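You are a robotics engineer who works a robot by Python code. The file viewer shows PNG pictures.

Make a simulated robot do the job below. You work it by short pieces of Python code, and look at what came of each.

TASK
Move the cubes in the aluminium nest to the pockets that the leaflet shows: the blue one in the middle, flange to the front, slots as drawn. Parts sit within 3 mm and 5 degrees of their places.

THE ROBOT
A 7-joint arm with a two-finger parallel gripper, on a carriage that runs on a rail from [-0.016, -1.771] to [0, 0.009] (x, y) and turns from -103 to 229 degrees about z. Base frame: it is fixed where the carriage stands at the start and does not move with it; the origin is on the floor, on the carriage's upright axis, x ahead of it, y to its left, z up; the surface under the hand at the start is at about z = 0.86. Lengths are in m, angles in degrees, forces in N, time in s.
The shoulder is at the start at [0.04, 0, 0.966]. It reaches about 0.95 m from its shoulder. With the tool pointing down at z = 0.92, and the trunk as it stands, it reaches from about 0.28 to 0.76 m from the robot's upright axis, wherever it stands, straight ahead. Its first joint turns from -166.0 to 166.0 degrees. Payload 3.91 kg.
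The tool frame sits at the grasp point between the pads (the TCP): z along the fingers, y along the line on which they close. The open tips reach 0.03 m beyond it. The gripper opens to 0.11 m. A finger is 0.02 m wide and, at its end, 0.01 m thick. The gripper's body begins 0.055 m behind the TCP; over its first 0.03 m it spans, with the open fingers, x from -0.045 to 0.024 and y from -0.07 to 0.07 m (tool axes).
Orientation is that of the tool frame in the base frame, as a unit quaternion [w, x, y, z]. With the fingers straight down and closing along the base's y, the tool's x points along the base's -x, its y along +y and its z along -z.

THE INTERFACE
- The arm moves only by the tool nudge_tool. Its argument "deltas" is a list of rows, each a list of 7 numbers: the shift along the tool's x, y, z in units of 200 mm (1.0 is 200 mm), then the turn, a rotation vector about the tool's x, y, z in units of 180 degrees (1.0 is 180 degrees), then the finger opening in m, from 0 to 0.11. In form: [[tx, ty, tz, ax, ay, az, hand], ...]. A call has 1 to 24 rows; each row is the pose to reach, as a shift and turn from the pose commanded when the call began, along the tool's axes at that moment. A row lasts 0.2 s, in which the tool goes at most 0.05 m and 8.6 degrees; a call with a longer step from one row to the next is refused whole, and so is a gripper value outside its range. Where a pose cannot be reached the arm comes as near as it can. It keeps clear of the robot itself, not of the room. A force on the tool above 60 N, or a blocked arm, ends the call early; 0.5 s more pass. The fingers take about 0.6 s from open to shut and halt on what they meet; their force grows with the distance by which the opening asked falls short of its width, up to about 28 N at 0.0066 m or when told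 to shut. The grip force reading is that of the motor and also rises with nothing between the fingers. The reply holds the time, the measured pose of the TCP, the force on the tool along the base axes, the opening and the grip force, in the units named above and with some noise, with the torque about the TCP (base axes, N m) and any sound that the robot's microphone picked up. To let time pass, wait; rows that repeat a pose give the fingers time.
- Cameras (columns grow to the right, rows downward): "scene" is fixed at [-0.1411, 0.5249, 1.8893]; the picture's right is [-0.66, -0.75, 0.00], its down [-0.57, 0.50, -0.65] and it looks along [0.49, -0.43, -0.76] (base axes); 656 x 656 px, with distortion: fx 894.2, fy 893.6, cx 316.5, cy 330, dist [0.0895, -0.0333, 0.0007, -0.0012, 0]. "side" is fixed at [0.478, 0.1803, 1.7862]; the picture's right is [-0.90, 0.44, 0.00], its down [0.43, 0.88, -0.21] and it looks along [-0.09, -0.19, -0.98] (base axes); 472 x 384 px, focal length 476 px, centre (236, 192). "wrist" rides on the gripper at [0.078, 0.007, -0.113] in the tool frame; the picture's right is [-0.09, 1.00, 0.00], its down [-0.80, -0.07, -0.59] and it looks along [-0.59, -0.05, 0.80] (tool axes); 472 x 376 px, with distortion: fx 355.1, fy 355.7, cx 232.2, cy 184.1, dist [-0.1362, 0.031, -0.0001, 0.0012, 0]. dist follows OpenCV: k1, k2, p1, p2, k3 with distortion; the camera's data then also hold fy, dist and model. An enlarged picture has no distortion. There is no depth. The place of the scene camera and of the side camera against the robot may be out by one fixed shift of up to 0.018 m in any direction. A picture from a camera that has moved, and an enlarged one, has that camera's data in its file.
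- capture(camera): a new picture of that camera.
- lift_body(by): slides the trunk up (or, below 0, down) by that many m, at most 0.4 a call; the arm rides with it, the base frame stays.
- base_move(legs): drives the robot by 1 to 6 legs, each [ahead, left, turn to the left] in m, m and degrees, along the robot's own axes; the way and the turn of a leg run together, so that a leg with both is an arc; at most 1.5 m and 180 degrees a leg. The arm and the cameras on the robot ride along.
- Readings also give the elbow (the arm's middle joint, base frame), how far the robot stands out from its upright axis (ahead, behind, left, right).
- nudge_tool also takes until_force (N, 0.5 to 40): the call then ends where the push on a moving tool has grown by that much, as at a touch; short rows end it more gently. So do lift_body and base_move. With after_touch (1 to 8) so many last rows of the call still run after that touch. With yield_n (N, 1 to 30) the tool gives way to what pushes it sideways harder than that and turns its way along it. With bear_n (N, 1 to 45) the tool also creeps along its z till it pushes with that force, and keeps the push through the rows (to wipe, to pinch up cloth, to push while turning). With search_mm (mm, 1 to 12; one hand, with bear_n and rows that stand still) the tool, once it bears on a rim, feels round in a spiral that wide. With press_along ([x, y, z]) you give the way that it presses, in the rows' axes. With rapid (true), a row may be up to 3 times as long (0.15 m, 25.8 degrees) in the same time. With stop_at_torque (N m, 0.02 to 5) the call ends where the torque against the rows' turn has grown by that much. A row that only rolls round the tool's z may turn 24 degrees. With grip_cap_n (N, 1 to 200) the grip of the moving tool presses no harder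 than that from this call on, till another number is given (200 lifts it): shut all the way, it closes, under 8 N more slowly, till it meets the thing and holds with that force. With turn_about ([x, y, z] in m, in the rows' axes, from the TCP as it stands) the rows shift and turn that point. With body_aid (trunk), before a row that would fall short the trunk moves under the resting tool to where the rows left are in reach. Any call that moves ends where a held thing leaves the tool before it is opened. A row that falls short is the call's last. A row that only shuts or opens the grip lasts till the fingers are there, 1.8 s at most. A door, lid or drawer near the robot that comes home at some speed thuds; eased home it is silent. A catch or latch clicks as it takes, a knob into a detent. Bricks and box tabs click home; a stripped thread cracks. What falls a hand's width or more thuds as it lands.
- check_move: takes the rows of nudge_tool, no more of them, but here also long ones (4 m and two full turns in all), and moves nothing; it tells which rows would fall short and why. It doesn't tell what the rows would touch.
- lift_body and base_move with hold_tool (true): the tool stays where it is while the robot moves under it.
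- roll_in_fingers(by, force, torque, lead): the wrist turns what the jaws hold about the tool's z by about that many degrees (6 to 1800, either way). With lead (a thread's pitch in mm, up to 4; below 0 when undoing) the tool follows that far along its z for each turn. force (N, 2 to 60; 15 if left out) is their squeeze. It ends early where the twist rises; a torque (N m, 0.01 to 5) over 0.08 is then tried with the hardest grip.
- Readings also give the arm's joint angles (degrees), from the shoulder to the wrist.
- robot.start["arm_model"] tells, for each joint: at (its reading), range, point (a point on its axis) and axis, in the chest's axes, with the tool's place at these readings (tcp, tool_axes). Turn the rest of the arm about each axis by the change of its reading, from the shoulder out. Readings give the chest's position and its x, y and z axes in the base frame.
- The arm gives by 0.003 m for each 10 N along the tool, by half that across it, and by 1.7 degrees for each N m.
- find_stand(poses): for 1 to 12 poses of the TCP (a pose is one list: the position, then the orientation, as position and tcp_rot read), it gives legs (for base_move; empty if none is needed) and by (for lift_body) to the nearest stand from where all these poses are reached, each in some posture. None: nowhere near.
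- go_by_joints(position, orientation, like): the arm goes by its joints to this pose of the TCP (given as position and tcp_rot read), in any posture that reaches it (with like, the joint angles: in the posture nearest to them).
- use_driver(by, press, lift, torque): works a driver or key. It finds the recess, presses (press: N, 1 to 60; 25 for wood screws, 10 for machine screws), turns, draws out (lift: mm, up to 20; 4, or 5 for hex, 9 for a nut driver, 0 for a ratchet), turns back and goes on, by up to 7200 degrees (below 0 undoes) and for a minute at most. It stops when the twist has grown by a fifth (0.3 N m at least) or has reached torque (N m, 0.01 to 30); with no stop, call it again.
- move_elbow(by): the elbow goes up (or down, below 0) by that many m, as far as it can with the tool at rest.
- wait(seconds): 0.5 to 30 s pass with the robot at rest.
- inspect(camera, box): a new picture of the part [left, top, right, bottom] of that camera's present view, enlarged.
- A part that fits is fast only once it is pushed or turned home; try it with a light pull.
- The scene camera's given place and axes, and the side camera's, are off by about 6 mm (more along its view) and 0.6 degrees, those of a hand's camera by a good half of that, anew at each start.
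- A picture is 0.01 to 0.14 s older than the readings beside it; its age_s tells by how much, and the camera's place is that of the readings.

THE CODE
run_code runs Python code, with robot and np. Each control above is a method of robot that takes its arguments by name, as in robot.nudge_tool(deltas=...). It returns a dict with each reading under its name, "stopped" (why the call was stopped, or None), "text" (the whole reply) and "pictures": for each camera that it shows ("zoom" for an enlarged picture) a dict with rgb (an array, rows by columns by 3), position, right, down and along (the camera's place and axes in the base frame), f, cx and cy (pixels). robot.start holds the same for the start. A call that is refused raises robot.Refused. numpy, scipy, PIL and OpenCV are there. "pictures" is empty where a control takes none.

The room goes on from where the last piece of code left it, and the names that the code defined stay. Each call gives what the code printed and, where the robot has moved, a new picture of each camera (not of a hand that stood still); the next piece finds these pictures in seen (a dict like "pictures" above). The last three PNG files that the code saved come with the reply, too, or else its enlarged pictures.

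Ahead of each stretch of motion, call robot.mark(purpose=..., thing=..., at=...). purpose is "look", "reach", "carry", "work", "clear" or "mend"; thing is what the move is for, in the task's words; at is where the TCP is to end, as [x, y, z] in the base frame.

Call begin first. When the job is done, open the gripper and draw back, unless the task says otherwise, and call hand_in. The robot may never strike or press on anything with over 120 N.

Request:
begin()

```text
The code runs in /workdir/runs/start0.
time: 0.0
position: [0.4365, -0.0569, 1.1482]
tcp_rot: [0.0, 0.0, 1.0, 0.001]
contact_force: [0.0, -0.2, 0.0]
torque: [0.02, -0.05, -0.03]
gripper_width: 0.11
finger_force: 0.1
joint angles: [5.8, -0.1, -2.4, 94.9, 0.0, 85.2, -8.2]
elbow: [0.0801, -0.0024, 1.3454]
trunk travel left (down, up): [-0.411, 0.179]
robot x, y, heading: [0.002, -0.0012, 0.1]
stands out: [0.48, 0.209, 0.243, 1.982]
chest position: [-0.0011, -0.0009, 0.9665]
chest axes: [[1.0, 0.0, 0.0], [0.0, 1.0, 0.0], [0.0, 0.0, 1.0]]
at 0 s; pictures: scene, wrist, side
```

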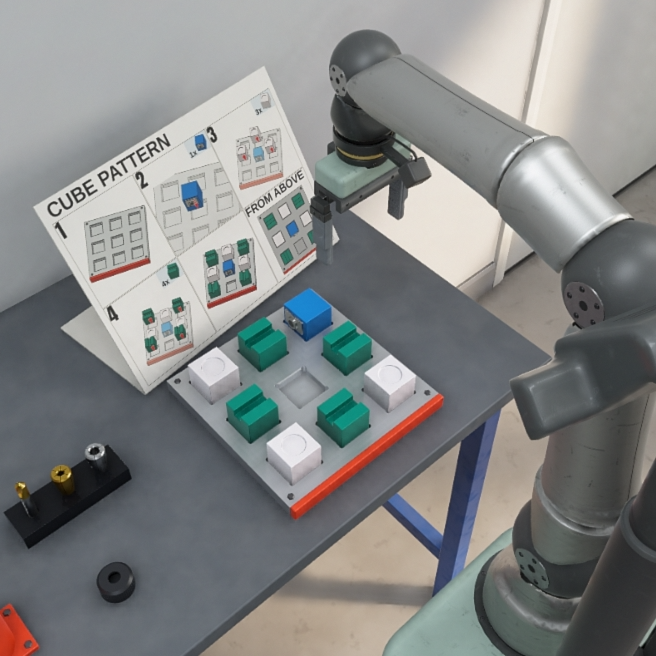

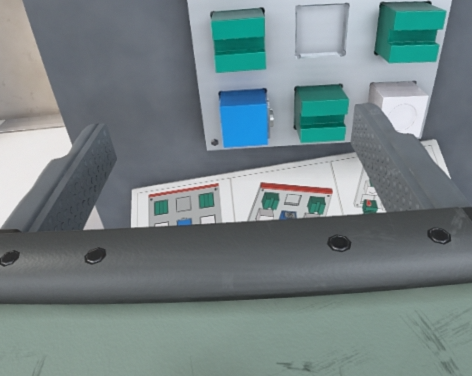

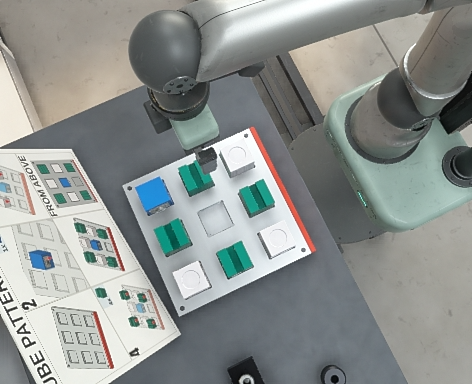

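```python
from PIL import Image
import cv2
def save(p,name,s=1):
    im=Image.fromarray(p['rgb'] if isinstance(p,dict) else p)
    if s!=1: im=im.resize((int(im.width*s),int(im.height*s)),Image.LANCZOS)
    im.save(name)
r=robot.inspect(camera='scene',box=[20,60,340,400]); z1=r['pictures']['zoom']; print(z1['rgb'].shape, r['text'])
save(z1,'a.png',1.5)
r=robot.inspect(camera='scene',box=[230,160,340,280]); z2=r['pictures']['zoom']
save(z2,'b.png',1.5)
r=robot.inspect(camera='side',box=[20,140,110,220]); z3=r['pictures']['zoom']
save(z3,'c.png',2)
print({k:v for k,v in z3.items() if k!='rgb'})
print(robot.start.keys())
```

```text
(656, 656, 3) 1.94 times; it has an f, cx and cy of its own
{'position': array([0.478 , 0.1803, 1.7862]), 'right': array([-0.9002,  0.4355,  0.    ]), 'down': array([ 0.4258,  0.8802, -0.2097]), 'along': array([-0.0913, -0.1888, -0.9778]), 'f': 2284.0, 'cx': 1056.8, 'cy': 249.6, 'age_s': 0.083}
dict_keys(['stopped', 'text', 'time', 'position', 'tcp_rot', 'contact_force', 'torque', 'gripper_width', 'finger_force', 'joint angles', 'elbow', 'trunk travel left (down, up)', 'robot x, y, heading', 'stands out', 'chest position', 'chest axes', 'pictures', 'arm_model'])
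at 0 s; pictures: a.png, b.png, c.png
```

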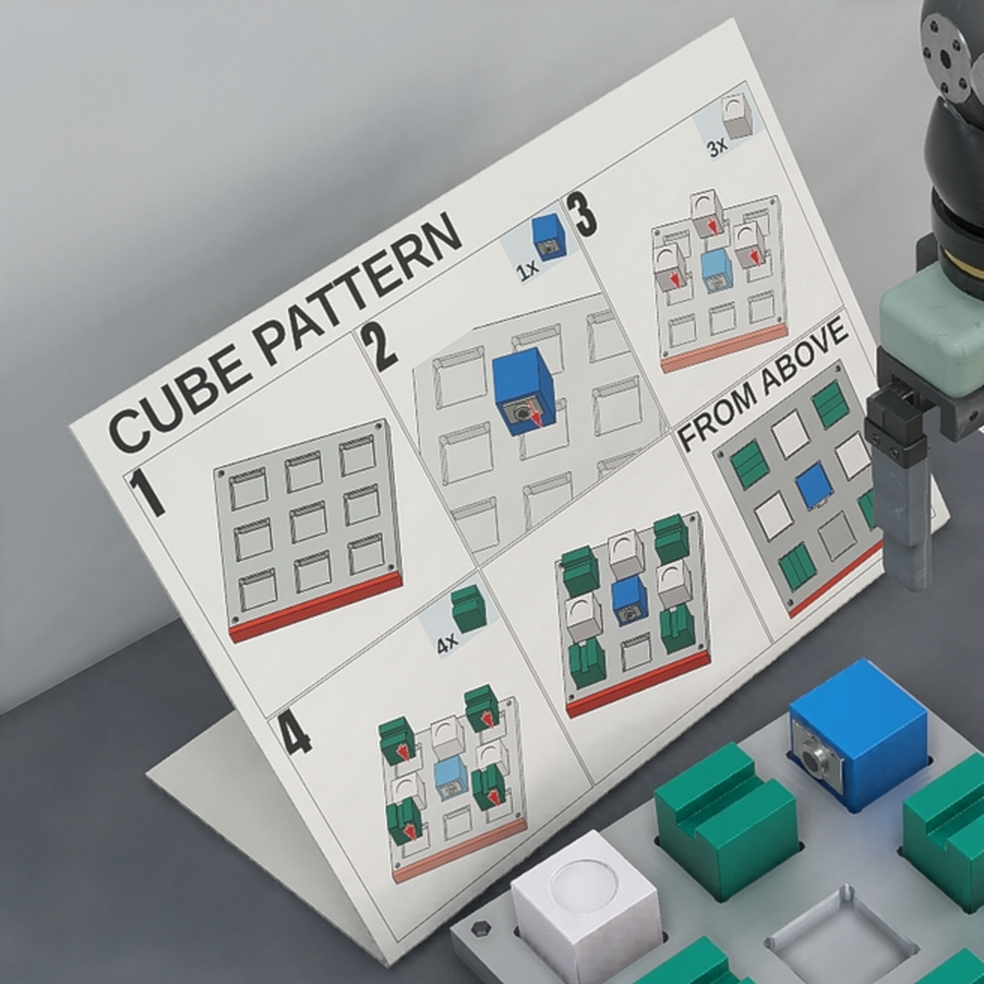

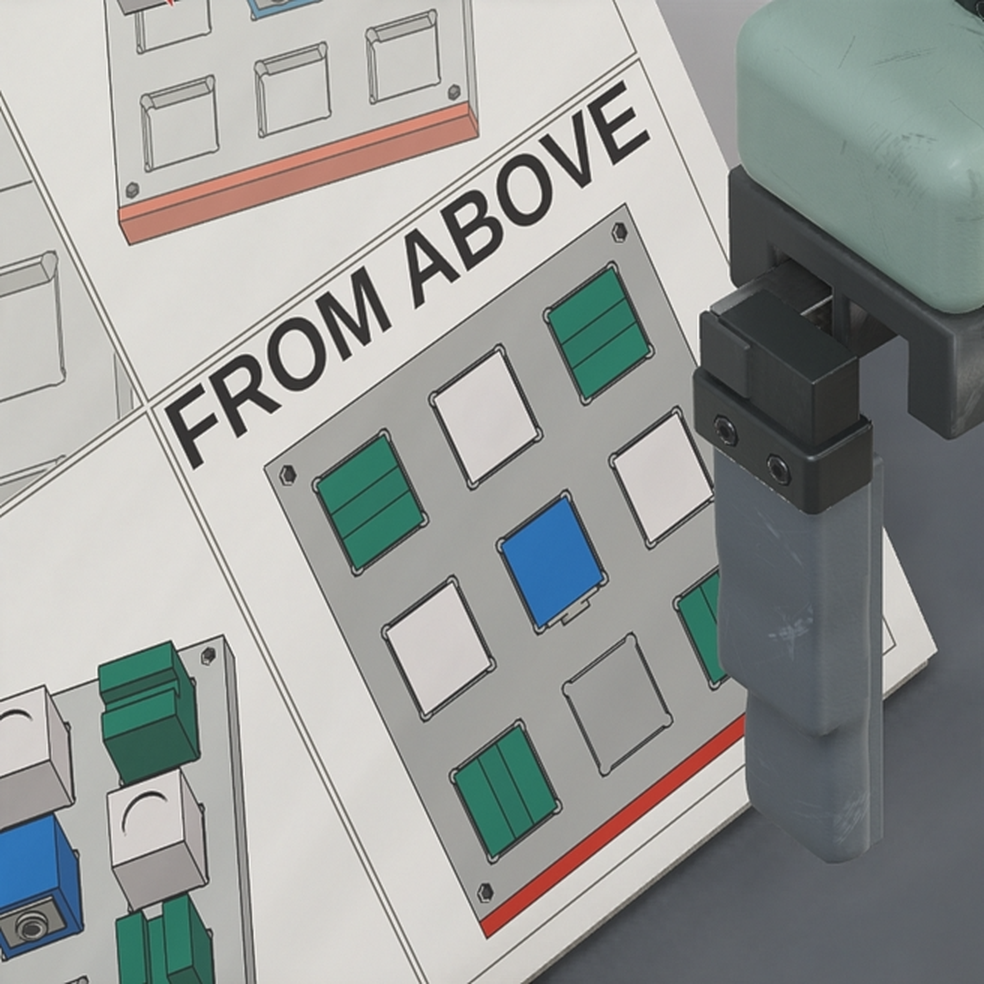

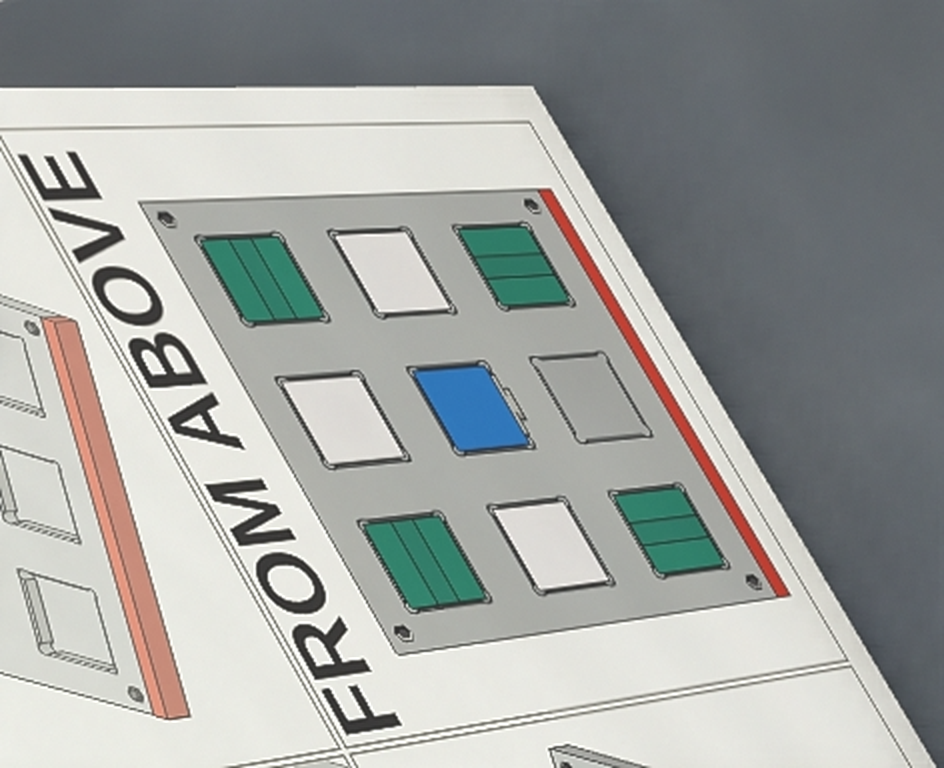

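```python
r=robot.inspect(camera='scene',box=[155,260,455,530]); zs=r['pictures']['zoom']; save(zs,'a.png',1.5)
r=robot.inspect(camera='side',box=[110,120,330,320]); zd=r['pictures']['zoom']; save(zd,'b.png',2)
r=robot.inspect(camera='wrist',box=[180,0,460,170]); zw=r['pictures']['zoom']; save(zw,'c.png',2)
for z in (zs,zd,zw): print(z['rgb'].shape,{k:v for k,v in z.items() if k!='rgb'})
print(robot.start['arm_model'])
print({k:v for k,v in robot.start['pictures']['wrist'].items() if k!='rgb'})
```

```text
(656, 656, 3) {'position': array([-0.1411,  0.5249,  1.8893]), 'right': array([-0.6629, -0.7487,  0.    ]), 'down': array([-0.5664,  0.5015, -0.6539]), 'along': array([ 0.4896, -0.4335, -0.7566]), 'f': 1961.4, 'cx': 352.7, 'cy': 186.3, 'age_s': 0.103}
(384, 472, 3) {'position': array([0.478 , 0.1803, 1.7862]), 'right': array([-0.9002,  0.4355,  0.    ]), 'down': array([ 0.4258,  0.8802, -0.2097]), 'along': array([-0.0913, -0.1888, -0.9778]), 'f': 913.6, 'cx': 266.7, 'cy': 138.2, 'age_s': 0.083}
(376, 472, 3) {'position': array([ 0.3578, -0.0504,  1.2596]), 'right': array([8.800e-02, 9.961e-01, 4.000e-04]), 'down': array([ 0.8009, -0.071 ,  0.5946]), 'along': array([ 0.5923, -0.052 , -0.804 ]), 'f': 551.2, 'cx': 84.6, 'cy': 332.8, 'age_s': 0.048}
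{'at': [5.78, -0.06, -2.38, 94.92, -0.01, 85.15, -8.16], 'range': [[-164.0, 164.0], [-84.0, 118.0], [-147.0, 147.0], [2.0, 147.0], [-164.0, 164.0], [-115.0, 115.0], [-172.0, 172.0]], 'point': [[0.04, 0.0, -0.16], [0.04, 0.0, 0.0], [0.0399, 0.0, 0.114], [0.077, -0.0053, 0.38], [0.1938, -0.0221, 0.408], [0.4353, -0.0567, 0.3872], [0.4352, -0.0567, 0.3172]], 'axis': [[0.0, 0.0, -1.0], [0.1008, 0.9949, 0.0], [-0.0011, 0.0001, 1.0], [0.142, 0.9899, 0.0], [0.9863, -0.1415, -0.0846], [0.142, 0.9899, -0.0001], [-0.0002, 0.0, -1.0]], 'slides': [False, False, False, False, False, False, False], 'tcp': [0.4352, -0.0567, 0.1822], 'tool_axes': [[-1.0, 0.0, 0.0002], [0.0, 1.0, 0.0], [-0.0002, 0.0, -1.0]]}
{'position': array([ 0.3578, -0.0504,  1.2596]), 'right': array([8.800e-02, 9.961e-01, 4.000e-04]), 'down': array([ 0.8009, -0.071 ,  0.5946]), 'along': array([ 0.5923, -0.052 , -0.804 ]), 'f': 355.1, 'cx': 232.2, 'cy': 184.1, 'fy': 355.7, 'dist': array([-1.362e-01,  3.100e-02, -1.000e-04,  1.200e-03,  0.000e+00]), 'model': 'radial', 'age_s': 0.048}
at 0 s; pictures: a.png, b.png, c.png
```

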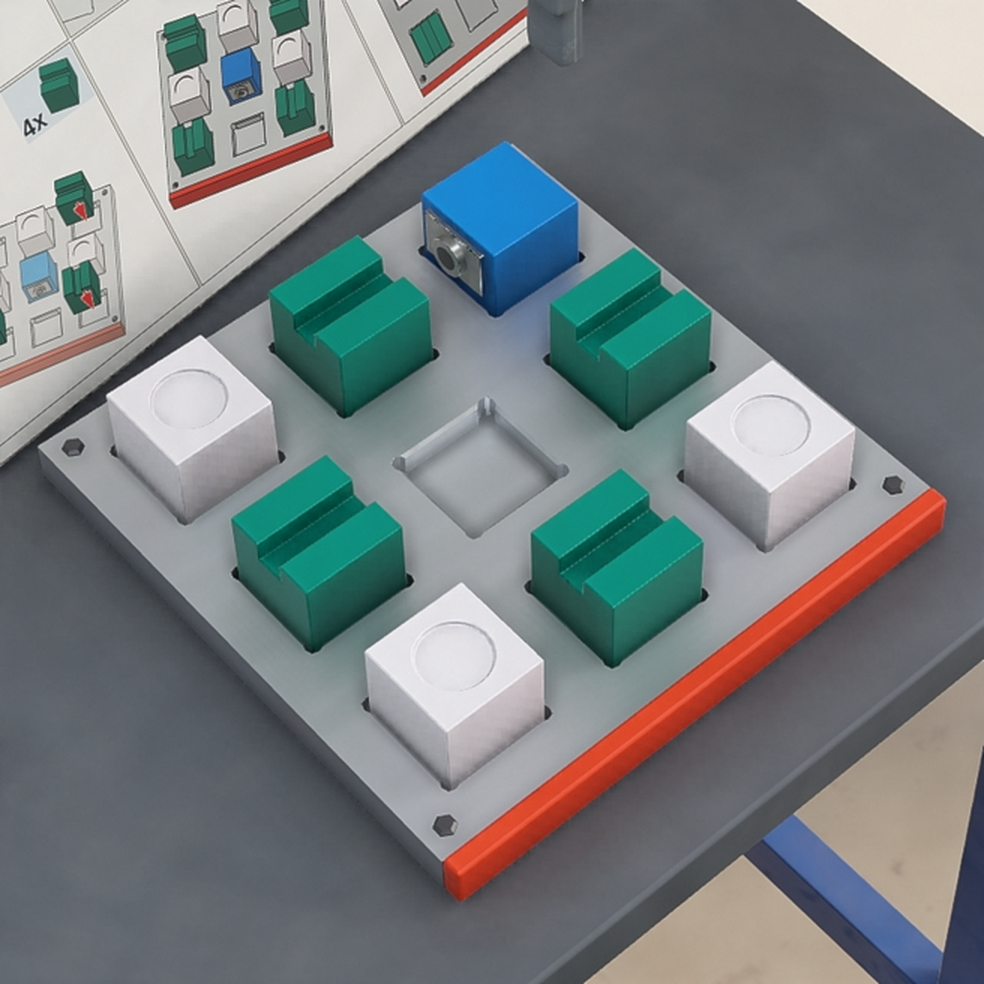

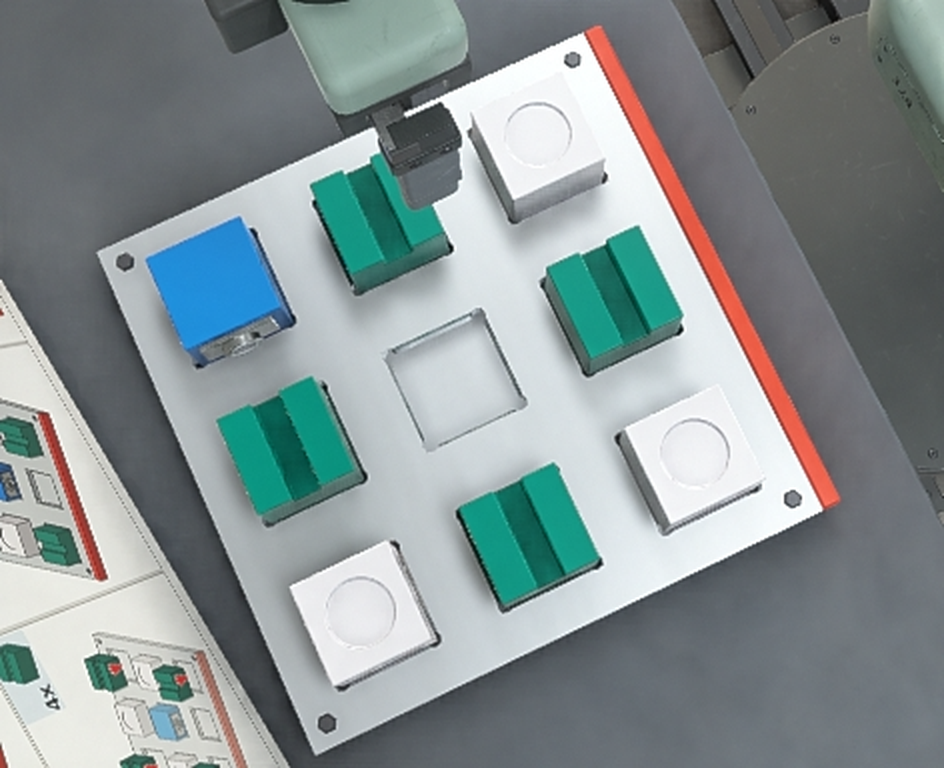

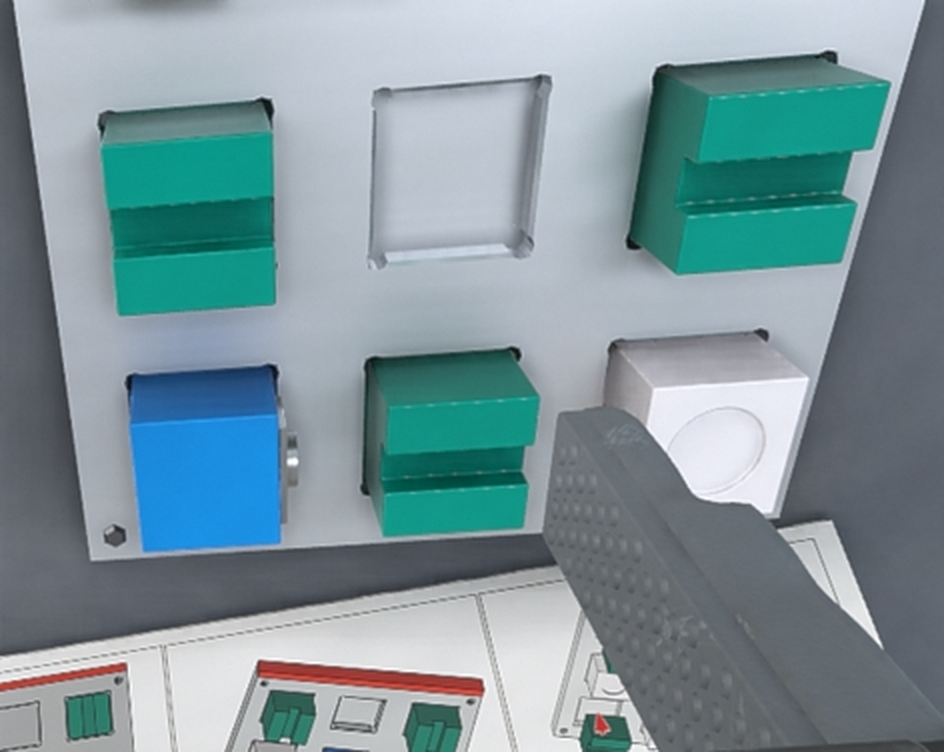

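```python
from scipy.optimize import least_squares
from scipy.spatial.transform import Rotation as Rot
def camof(p): return {k:(np.array(v) if hasattr(v,'__len__') and not isinstance(v,str) else v) for k,v in p.items() if k!='rgb'}
def proj(c,P,dp=np.zeros(3),dr=np.zeros(3)):
    P=np.atleast_2d(P); R=Rot.from_rotvec(dr).as_matrix()
    A=np.array([R@c['right'],R@c['down'],R@c['along']])
    q=(P-c['position']-dp)@A.T
    x=q[:,0]/q[:,2]; y=q[:,1]/q[:,2]
    if 'dist' in c and c['dist'] is not None:
        k1,k2,p1,p2,k3=c['dist']; r2=x*x+y*y; k=1+k1*r2+k2*r2**2+k3*r2**3
        x,y=x*k+2*p1*x*y+p2*(r2+2*x*x), y*k+p1*(r2+2*y*y)+2*p2*x*y
    return np.c_[c['f']*x+c['cx'], c.get('fy',c['f'])*y+c['cy']]
def ray(c,uv):
    x=(uv[0]-c['cx'])/c['f']; y=(uv[1]-c['cy'])/c.get('fy',c['f'])
    return x*np.array(c['right'])+y*np.array(c['down'])+np.array(c['along'])
def onz(c,uv,z):
    d=ray(c,uv); return np.array(c['position'])+d*(z-c['position'][2])/d[2]
cell={'BL':(1,1),'BC':(1,0),'BR':(1,-1),'ML':(0,1),'MC':(0,0),'MR':(0,-1),'FL':(-1,1),'FC':(-1,0),'FR':(-1,-1)}
co=[(1,-1),(-1,-1),(-1,1),(1,1)]
obsS={'BR':[(506,142),(578,201),(495,256),(422,194)],'BL':[(199,335),(273,402),(178,464),(107,397)],'FR':[(774,362),(855,428),(770,492),(686,423)],'FL':[(461,584),(544,659),(448,733),(364,657)],'BC':[(358,236),(429,297),(340,357),(269,291)],'MR':[(636,248),(711,309),(626,369),(550,304)],'ML':[(327,456),(402,526),(308,594),(232,521)],'FC':[(622,470),(704,540),(613,608),(531,535)]}
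obsD={'BR':[(147,259),(241,218),(283,306),(188,348)],'BL':[(290,584),(391,541),(435,640),(333,686)],'FL':[(623,429),(720,386),(765,481),(668,525)],'FR':[(470,113),(563,73),(605,158),(512,198)],'BC':[(217,418),(313,377),(355,470),(258,514)],'FC':[(546,265),(639,226),(683,316),(589,358)],'ML':[(459,506),(556,463),(600,559),(502,603)]}
obsW={'BR':[(143,551),(132,421),(278,414),(281,544)],'MR':[(119,315),(103,146),(273,133),(275,303)],'ML':[(677,274),(708,96),(889,82),(841,263)],'BC':[(384,536),(387,405),(539,396),(524,528)]}
sets=[(camof(zs),obsS,1.5,.006,.6),(camof(zd),obsD,2,.006,.6),(camof(zw),obsW,2,.003,.3)]
def corners(x,n):
    cx,cy,yaw,p,a,zt=x[:6]; i,j=cell[n]; R=np.array([[np.cos(yaw),-np.sin(yaw)],[np.sin(yaw),np.cos(yaw)]])
    return np.array([[*(np.array([cx,cy])+R@np.array([i*p+u*a/2,j*p+v*a/2])),zt] for u,v in co])
def res(x):
    out=[]; sh=x[24:27]
    for k,(c,o,s,sp,sr) in enumerate(sets):
        dp=x[6+6*k:9+6*k]; dr=x[9+6*k:12+6*k]
        for n,pts in o.items():
            out+=list(((proj(c,corners(x,n),dp+(sh if k<2 else 0),dr)-((np.array(pts)+.5)/s-.5))/0.6).ravel())
        out+=list(dp/sp*1.5)+list(dr/np.radians(sr)*1.5)
    out+=list(sh/.008)
    return np.array(out)
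x0=np.r_[.45,0,0,.09,.05,.92,np.zeros(21)]
f=least_squares(res,x0); np.set_printoptions(precision=4,suppress=True)
print(f.x[:6],np.degrees(f.x[2]),f.x[6:].reshape(-1,3),np.sqrt(np.mean(f.fun**2)))
print(np.sqrt(np.diag(np.linalg.inv(f.jac.T@f.jac)))[:6])
X=f.x
```

```text
[ 0.4504  0.0345 -0.0116  0.087   0.0497  0.9107] -0.6669090144178668 [[-0.0013  0.0002  0.0004]
 [ 0.0088 -0.0093 -0.0058]
 [ 0.0006 -0.0008 -0.0019]
 [ 0.0021 -0.0012 -0.0013]
 [ 0.0002  0.0001  0.0004]
 [-0.0038  0.0033  0.0015]
 [-0.0029 -0.0023 -0.0057]] 1.1327093968227744
[0.0023 0.0022 0.0028 0.0007 0.0004 0.0035]
at 0 s; pictures: none, as the robot has not moved
```

```python
r=robot.inspect(camera='scene',box=[250,280,385,415]); zs2=r['pictures']['zoom']; save(zs2,'a.png',1.5)
r=robot.inspect(camera='wrist',box=[280,0,365,68]); zw2=r['pictures']['zoom']; save(zw2,'b.png',2)
r=robot.inspect(camera='scene',box=[280,120,440,280]); zs3=r['pictures']['zoom']; save(zs3,'c.png',1.5)
```

```text
at 0 s; pictures: a.png, b.png, c.png
```

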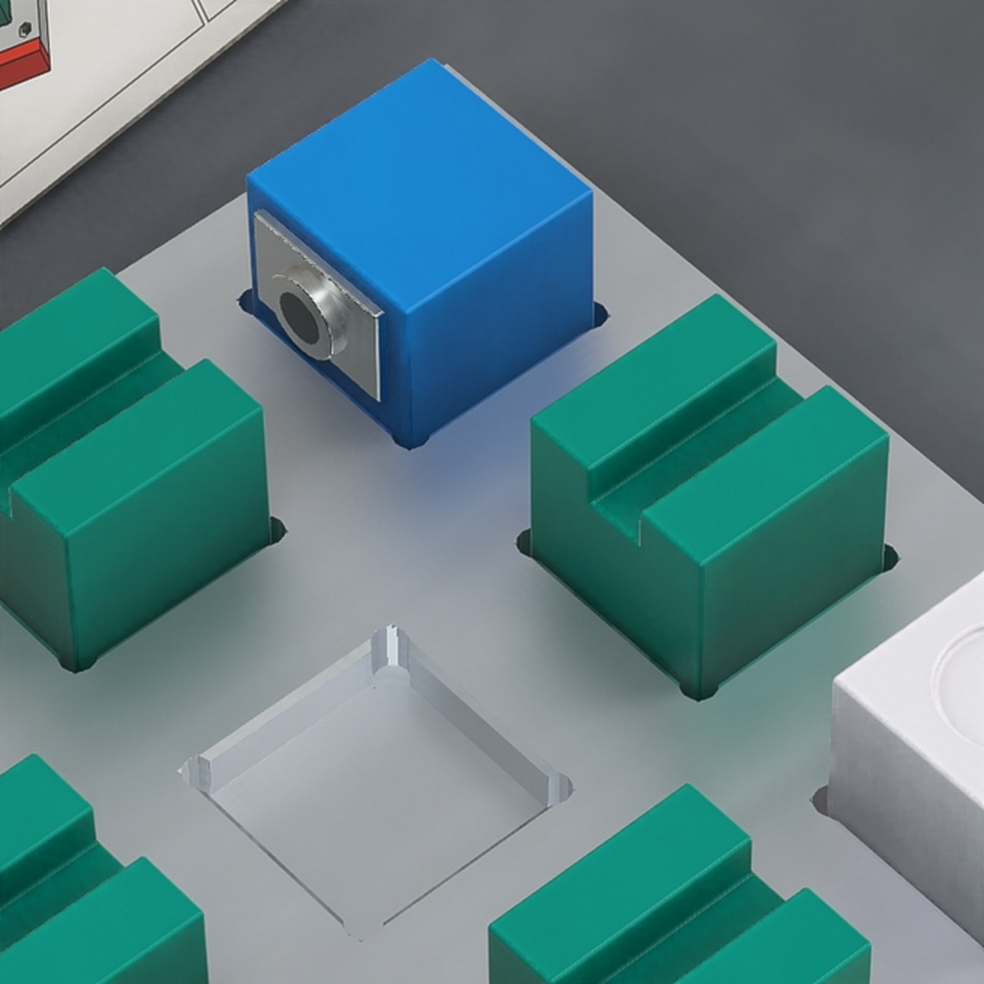

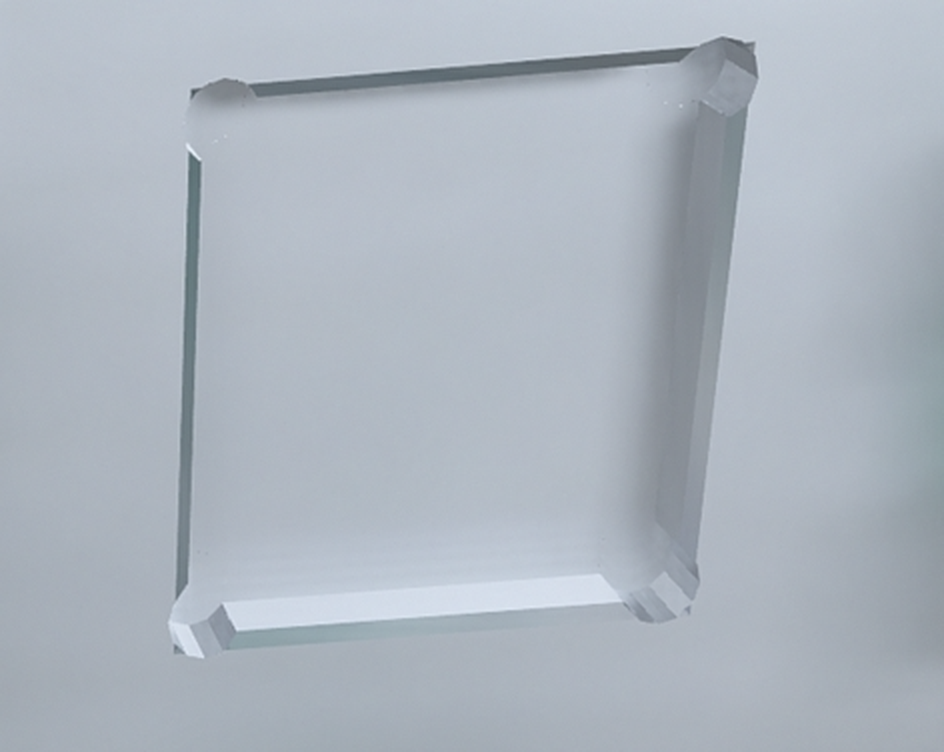

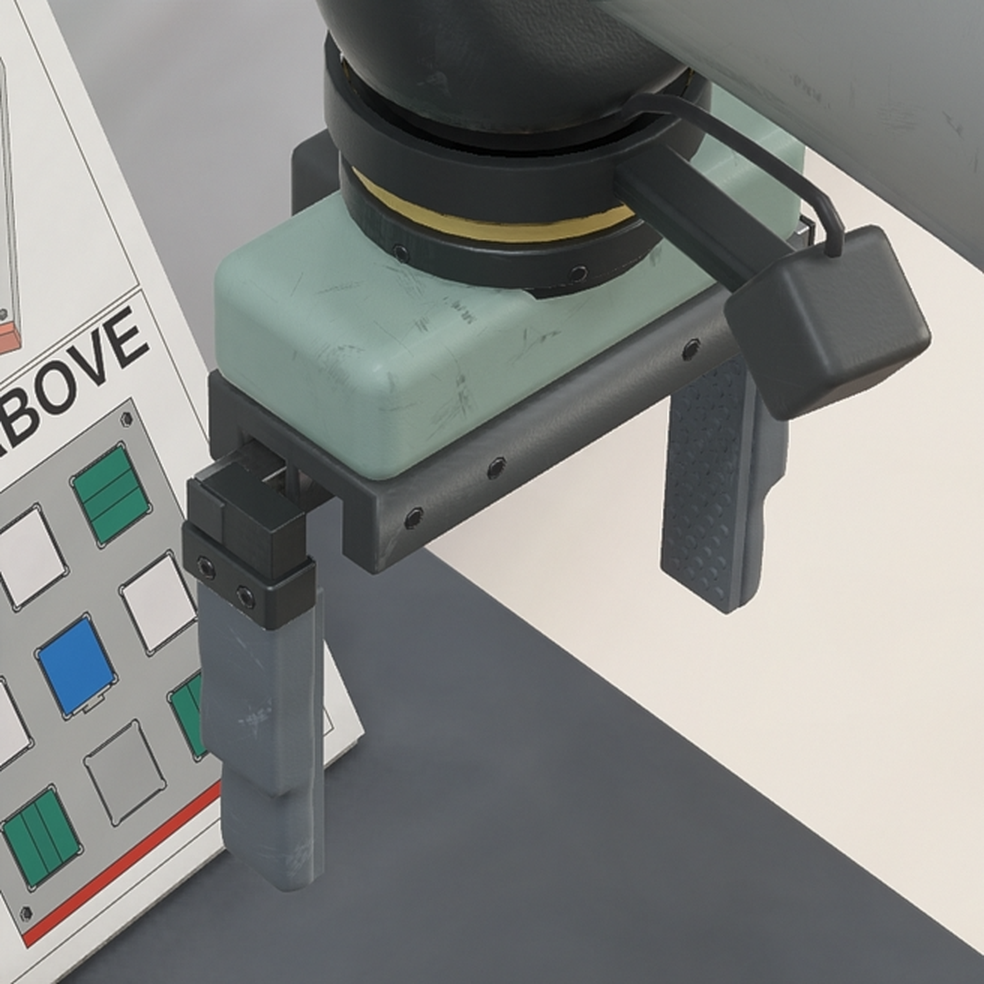

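```python
r=robot.inspect(camera='wrist',box=[50,105,150,185]); fw1=r['pictures']['zoom']; save(fw1,'a.png',2)
r=robot.inspect(camera='wrist',box=[320,85,420,165]); fw2=r['pictures']['zoom']; save(fw2,'b.png',2)
r=robot.inspect(camera='side',box=[175,185,255,250]); zd2=r['pictures']['zoom']; save(zd2,'c.png',2)
print(r.keys())
print(camof(fw1)['position'],camof(fw2)['position'])
```

```text
dict_keys(['stopped', 'text', '5.90 times; it has an f, cx and cy of its own', 'pictures'])
[ 0.3578 -0.0504  1.2596] [ 0.3578 -0.0504  1.2596]
at 0 s; pictures: a.png, b.png, c.png
```

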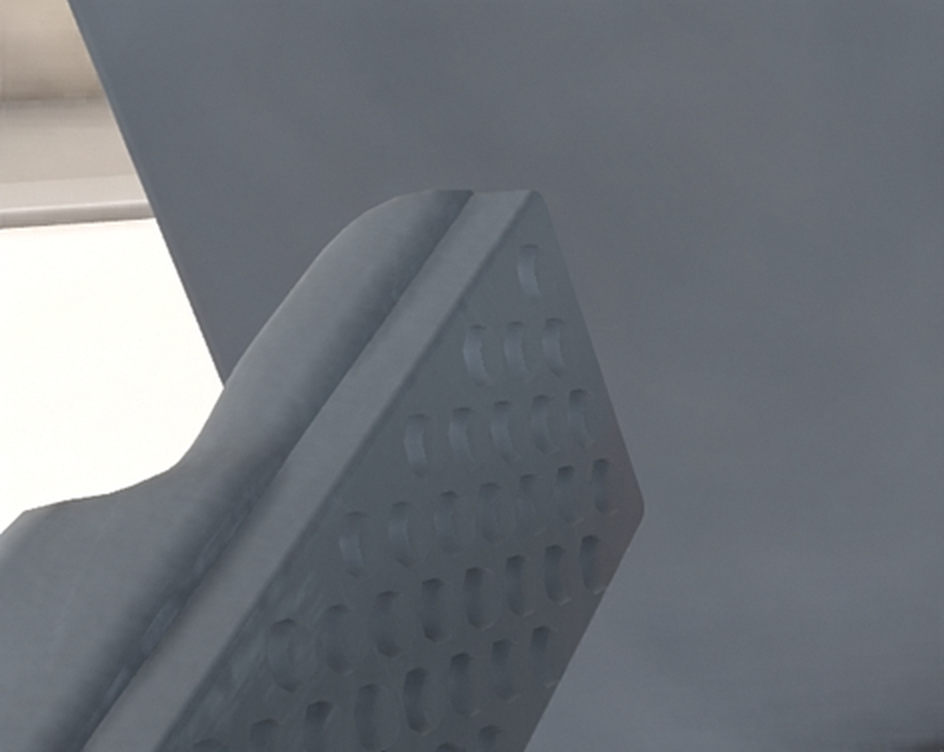

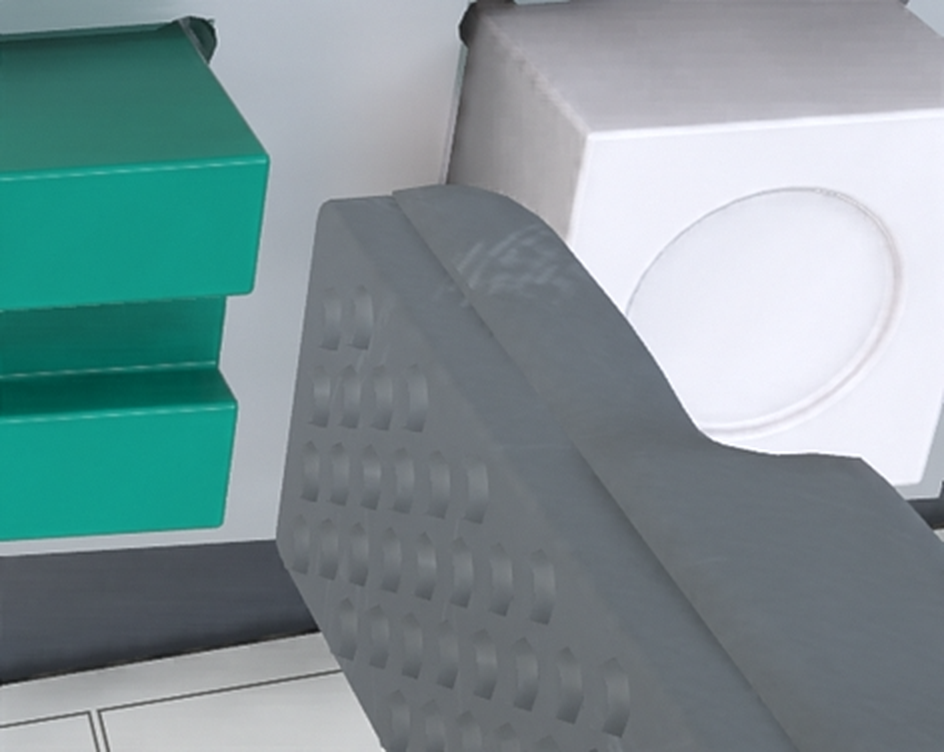

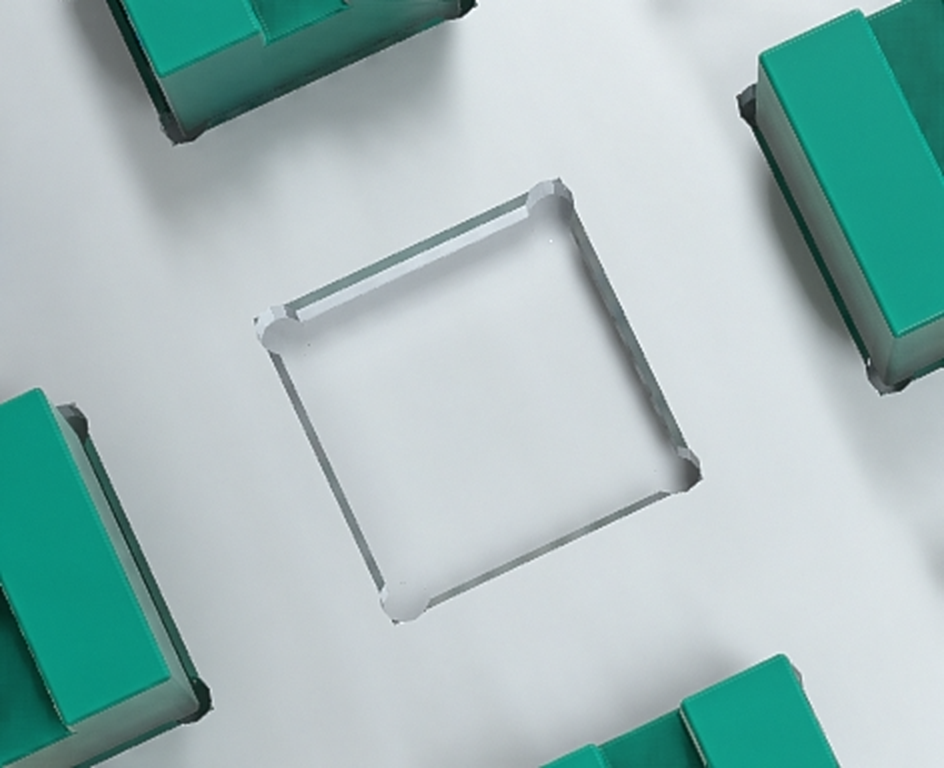

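```python
def q2R(q): return Rot.from_quat([q[1],q[2],q[3],q[0]]).as_matrix()
st=robot.start; T0=(np.array(st['position']),q2R(st['tcp_rot']))
OBS=[]  # (camname, cam, scale, key, uv, sigma)
def add(cn,c,s,key,uv,sig=.7): OBS.append((cn,camof(c) if 'rgb' in c else c,s,key,(np.array(uv,float)+.5)/s-.5,sig))
for cn,c,o,s in (('scene',zs,obsS,1.5),('side',zd,obsD,2),('wrist',zw,obsW,2)):
    for n,pts in o.items():
        for k,uv in enumerate(pts): add(cn,c,s,('top',n,k),uv,.9)
for cn,c,pts,s in (('side',zd2,[(252,319),(559,178),(704,481),(394,625)],2),('wrist',zw2,[(174,655),(190,89),(756,42),(690,613)],2),('scene',zs2,[(392,621),(577,789),(361,942),(177,770)],1.5)):
    for k,uv in enumerate(pts): add(cn,c,s,('pock','MC',k),uv,1.)
add('wrist',fw1,2,('fin',T0,1,-1),(539,188),2);add('wrist',fw1,2,('fin',T0,-1,-1),(646,509),2)
add('wrist',fw2,2,('fin',T0,1,1),(321,201),2);add('wrist',fw2,2,('fin',T0,-1,1),(276,551),2)
add('scene',zs3,1.5,('fin',T0,-1,-1),(661,569),1.5);add('scene',zs3,1.5,('fin',T0,1,-1),(726,614),1.5);add('scene',zs3,1.5,('fin',T0,1,1),(325,874),1.5)
for k,uv in ((3,(73,447)),(2,(445,825)),(1,(894,484))): add('scene',zs,1.5,('screw',k),uv)
for k,uv in enumerate([(124,261),(572,60),(792,498),(327,722)]): add('side',zd,2,('screw',k),uv,.5)
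add('wrist',zw,2,('screw',0),(114,535),.5)
names=['cx','cy','yaw','p','a','zt','zp','po','sc','zsc','fw','fz','fy']
def R2(a): return np.array([[np.cos(a),-np.sin(a)],[np.sin(a),np.cos(a)]])
def point(x,key):
    cx,cy,yaw,p,a,zt,zp,po,sc,zsc,fw,fz,fy=x[:13]
    if key[0]=='fin':
        T=key[1]; return T[0]+T[1]@np.array([key[2]*fw,key[3]*fy,fz])
    if key[0]=='screw': l=np.array(co[key[1]])*sc; z=zsc
    else:
        h,z=(a/2,zt) if key[0]=='top' else (po/2,zp)
        l=np.array(cell[key[1]])*p+np.array(co[key[2]])*h
    return np.r_[np.array([cx,cy])+R2(yaw)@l,z]
def cerr(x,cn,c):
    k={'scene':0,'side':1,'wrist':2}[cn]; dp=x[13+6*k:16+6*k]; dr=x[16+6*k:19+6*k]
    A=np.array([c['right'],c['down'],c['along']]).T
    return A@dp+(x[31:34] if k<2 else 0),A@dr
def resid(x):
    out=[]
    for cn,c,s,key,uv,sig in OBS:
        out+=list((proj(c,point(x,key),*cerr(x,cn,c))[0]-uv)/sig)
    for k,(sp,sr) in enumerate(((.004,.4),(.004,.4),(.0022,.22))):
        out+=list(x[13+6*k:16+6*k]/sp/np.array([1,1,1.5]))+list(x[16+6*k:19+6*k]/np.radians(sr))
    out+=list(x[31:34]/.008)+[(x[10]-.01)/.001,(x[11]-.03)/.002,(x[12]-.055)/.0004]
    return np.array(out)
def BA(x0):
    f=least_squares(resid,x0,loss='soft_l1',x_scale='jac'); sd=np.sqrt(np.diag(np.linalg.inv(f.jac.T@f.jac)))
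    for n,v,s in zip(names,f.x,sd): print(n,round(v,4),round(s,4),end=' | ')
    print('\nyaw deg',np.degrees(f.x[2]),'rms',np.sqrt(np.mean(f.fun**2))); print(f.x[13:].reshape(-1,3)); return f.x
X=BA(np.r_[X[:6],.872,.055,.127,.872,.01,.03,.055,np.zeros(21)])
def tri(obs):
    def r(P): return np.concatenate([proj(c,P,*cerr(X,cn,c))[0]-np.array(uv) for cn,c,uv in obs])
    f=least_squares(r,[.6,0,.9]); return f.x,f.fun
print('leaflet bottom right',tri([('scene',camof(z2),np.array((937,652))/1.5),('side',camof(z3),np.array((533,87))/2),]))
print('leaflet pic top-left',tri([('scene',camof(z2),np.array((264,466))/1.5),('side',camof(z3),np.array((398,655))/2),]))
print('leaflet bottom left',tri([('scene',camof(z1),np.array((388,966))/1.5),('side',camof(st['pictures']['side']),np.array((181,335)))]))
```

```text
cx 0.452 0.0009 | cy 0.0343 0.001 | yaw -0.0093 0.0022 | p 0.0859 0.0007 | a 0.0491 0.0004 | zt 0.9156 0.003 | zp 0.8783 0.0033 | po 0.0546 0.0005 | sc 0.124 0.001 | zsc 0.8794 0.0033 | fw 0.0097 0.0001 | fz 0.0303 0.0018 | fy 0.0556 0.0005 | 
yaw deg -0.5308813463768157 rms 0.7697339487845727
[[ 0.0008 -0.0003  0.002 ]
 [ 0.0014 -0.007   0.0106]
 [-0.0005  0.0002  0.0028]
 [-0.0032  0.0051 -0.001 ]
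 [ 0.0024  0.0032  0.0007]
 [ 0.0031 -0.004  -0.0074]
 [ 0.0023 -0.007  -0.0102]]
leaflet bottom right (array([ 0.6501, -0.22  ,  0.8608]), array([ 0.1009, -0.0425, -0.0019,  0.1508]))
leaflet pic top-left (array([ 0.6924, -0.0881,  0.9624]), array([-0.7349,  0.2268,  0.0323, -0.9936]))
leaflet bottom left (array([0.6003, 0.199 , 0.8629]), array([-0.1613,  0.0172,  0.0286, -0.3959]))
at 0 s; pictures: none, as the robot has not moved
```

```python
R0=np.diag([-1.,1,-1])
def Ry(yaw): return Rot.from_euler('z',yaw,degrees=True).as_matrix()@R0
def yawof(R): M=R@R0.T; return np.degrees(np.arctan2(M[1,0],M[0,0]))
CMD={'p':np.array(st['position']),'R':R0.copy(),'g':.11}
def rows_of(poses):
    return [[*(CMD['R'].T@(np.array(p)-CMD['p'])/.2),*(Rot.from_matrix(CMD['R'].T@Ry(y)).as_rotvec()/np.pi),float(g)] for p,y,g in poses]
def show(r):
    R=q2R(r['tcp_rot'])
    print('t',r['time'],'pos',r['position'],'yaw %.2f'%yawof(R),'zaxis',R[:,2],'F',r['contact_force'],'T',r['torque'],'w',r['gripper_width'],'ff',r['finger_force'],'stopped',r['stopped'])
def run(poses,**kw):
    global last
    r=robot.nudge_tool(deltas=[[float(v) for v in row] for row in rows_of(poses)],**kw); last=r
    p,y,g=poses[-1]
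    if r['stopped']: CMD.update(p=np.array(r['position']),R=Ry(y),g=g); print(r['text'])
    else: CMD.update(p=np.array(p,float),R=Ry(y),g=g)
    show(r); return r
def ease(t): return t*t*(3-2*t)
def cellxy(n): return X[:2]+R2(X[2])@(np.array(cell[n])*X[3])
NY=np.degrees(X[2])
p0=CMD['p'].copy(); p1=np.r_[cellxy('BR'),.985]; N=16
poses=[(p0+(p1-p0)*ease(t),(NY-90)*ease(t),.11+(.07-.11)*min(1,t*1.3)) for t in np.arange(1,N+1)/N]
print(robot.check_move(deltas=rows_of(poses))['text'])
robot.mark(purpose='reach',thing='blue cube',at=[*map(float,cellxy('BR')),.917])
r=run(poses); print(r['text'])
```

```text
every row is in reach
t 3.5 pos [0.5355, -0.0525, 0.9843] yaw -90.32 zaxis [-0.0028 -0.0028 -1.    ] F [-0.1, -0.3, 0.2] T [0.01, 0.0, 0.03] w 0.0711 ff 0.0 stopped None
time: 3.5
position: [0.5355, -0.0525, 0.9843]
tcp_rot: [0.0, 0.709, 0.705, -0.002]
contact_force: [-0.1, -0.3, 0.2]
torque: [0.01, 0.0, 0.03]
gripper_width: 0.0711
finger_force: 0.0
joint angles: [-0.9, 19.0, -8.6, 97.0, 2.9, 64.3, 81.9]
elbow: [0.1985, -0.003, 1.3127]
joints allow a turn about the tool's z of: [100.0, -270.0]
trunk travel left (down, up): [-0.411, 0.179]
robot x, y, heading: [0.002, -0.0012, 0.1]
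stands out: [0.592, 0.209, 0.243, 1.982]
chest position: [-0.001, -0.001, 0.9665]
chest axes: [[1.0, 0.0, -0.0001], [0.0, 1.0, 0.0001], [0.0001, -0.0001, 1.0]]
at 4 s; pictures: scene, wrist, side
```

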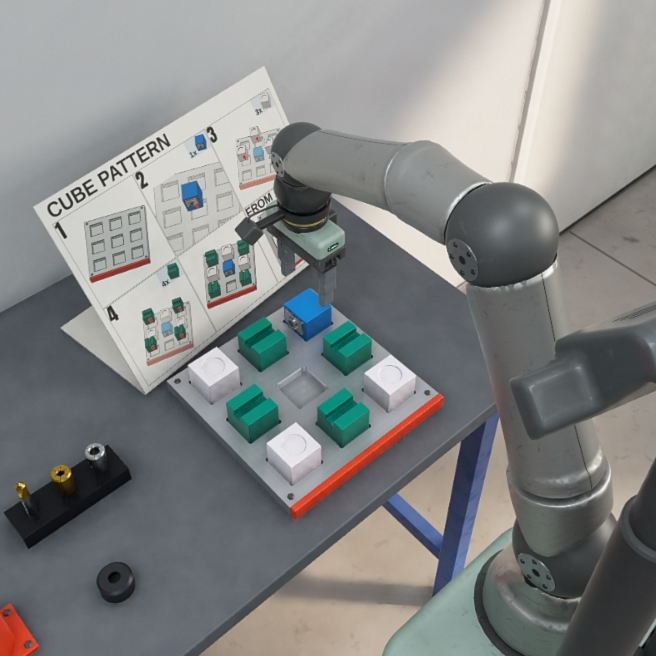

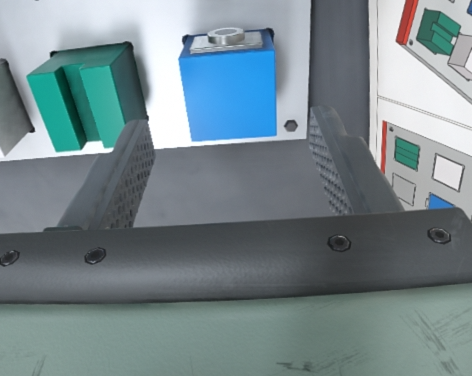

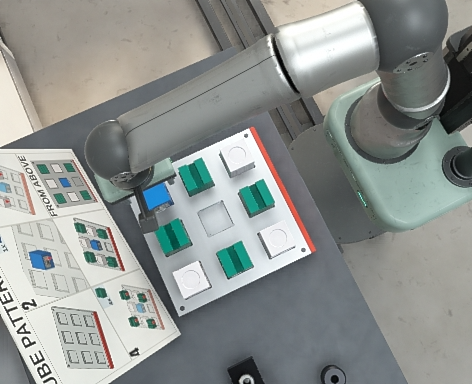

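```python
T1=(np.array(last['position']),q2R(last['tcp_rot'])); print(CMD)
w1=robot.inspect(camera='wrist',box=[160,10,345,160])['pictures']['zoom']; save(w1,'a.png',2)
w2=robot.inspect(camera='wrist',box=[10,25,185,165])['pictures']['zoom']; save(w2,'b.png',2)
s1=robot.inspect(camera='scene',box=[255,235,365,345])['pictures']['zoom']; save(s1,'c.png',1.5)
print(camof(w1),camof(w2),camof(seen['wrist']),camof(last['pictures']['wrist']) if last['pictures'] else None,sep='\n')
for c,n in ((w1,'BR'),(w2,'MR')):
    c=camof(c); print(n,[ (proj(c,point(X,('top',n,k)),*cerr(X,'wrist',c))[0]*2+.5).round() for k in range(4)])
```

```text
{'p': array([ 0.5371, -0.0524,  0.985 ]), 'R': array([[ 0.0093,  1.    ,  0.    ],
       [ 1.    , -0.0093,  0.    ],
       [ 0.    ,  0.    , -1.    ]]), 'g': 0.07}
{'position': array([0.5449, 0.026 , 1.0959]), 'right': array([ 0.9956, -0.0941, -0.0035]), 'down': array([-0.0733, -0.7978,  0.5984]), 'along': array([-0.0591, -0.5954, -0.8012]), 'f': 845.5, 'cx': 185.0, 'cy': 433.5, 'age_s': 0.038}
{'position': array([0.5449, 0.026 , 1.0959]), 'right': array([ 0.9956, -0.0941, -0.0035]), 'down': array([-0.0733, -0.7978,  0.5984]), 'along': array([-0.0591, -0.5954, -0.8012]), 'f': 859.4, 'cx': 586.5, 'cy': 420.4, 'age_s': 0.038}
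{'position': array([0.5449, 0.026 , 1.0959]), 'right': array([ 0.9956, -0.0941, -0.0035]), 'down': array([-0.0733, -0.7978,  0.5984]), 'along': array([-0.0591, -0.5954, -0.8012]), 'f': 355.1, 'cx': 232.2, 'cy': 184.1, 'fy': 355.7, 'dist': array([-0.1362,  0.031 , -0.0001,  0.0012,  0.    ]), 'model': 'radial', 'age_s': 0.038}
None
BR [array([581., 626.]), array([178., 653.]), array([109., 244.]), array([578., 206.])]
MR [array([679., 643.]), array([288., 669.]), array([110., 272.]), array([561., 235.])]
at 4 s; pictures: a.png, b.png, c.png
```

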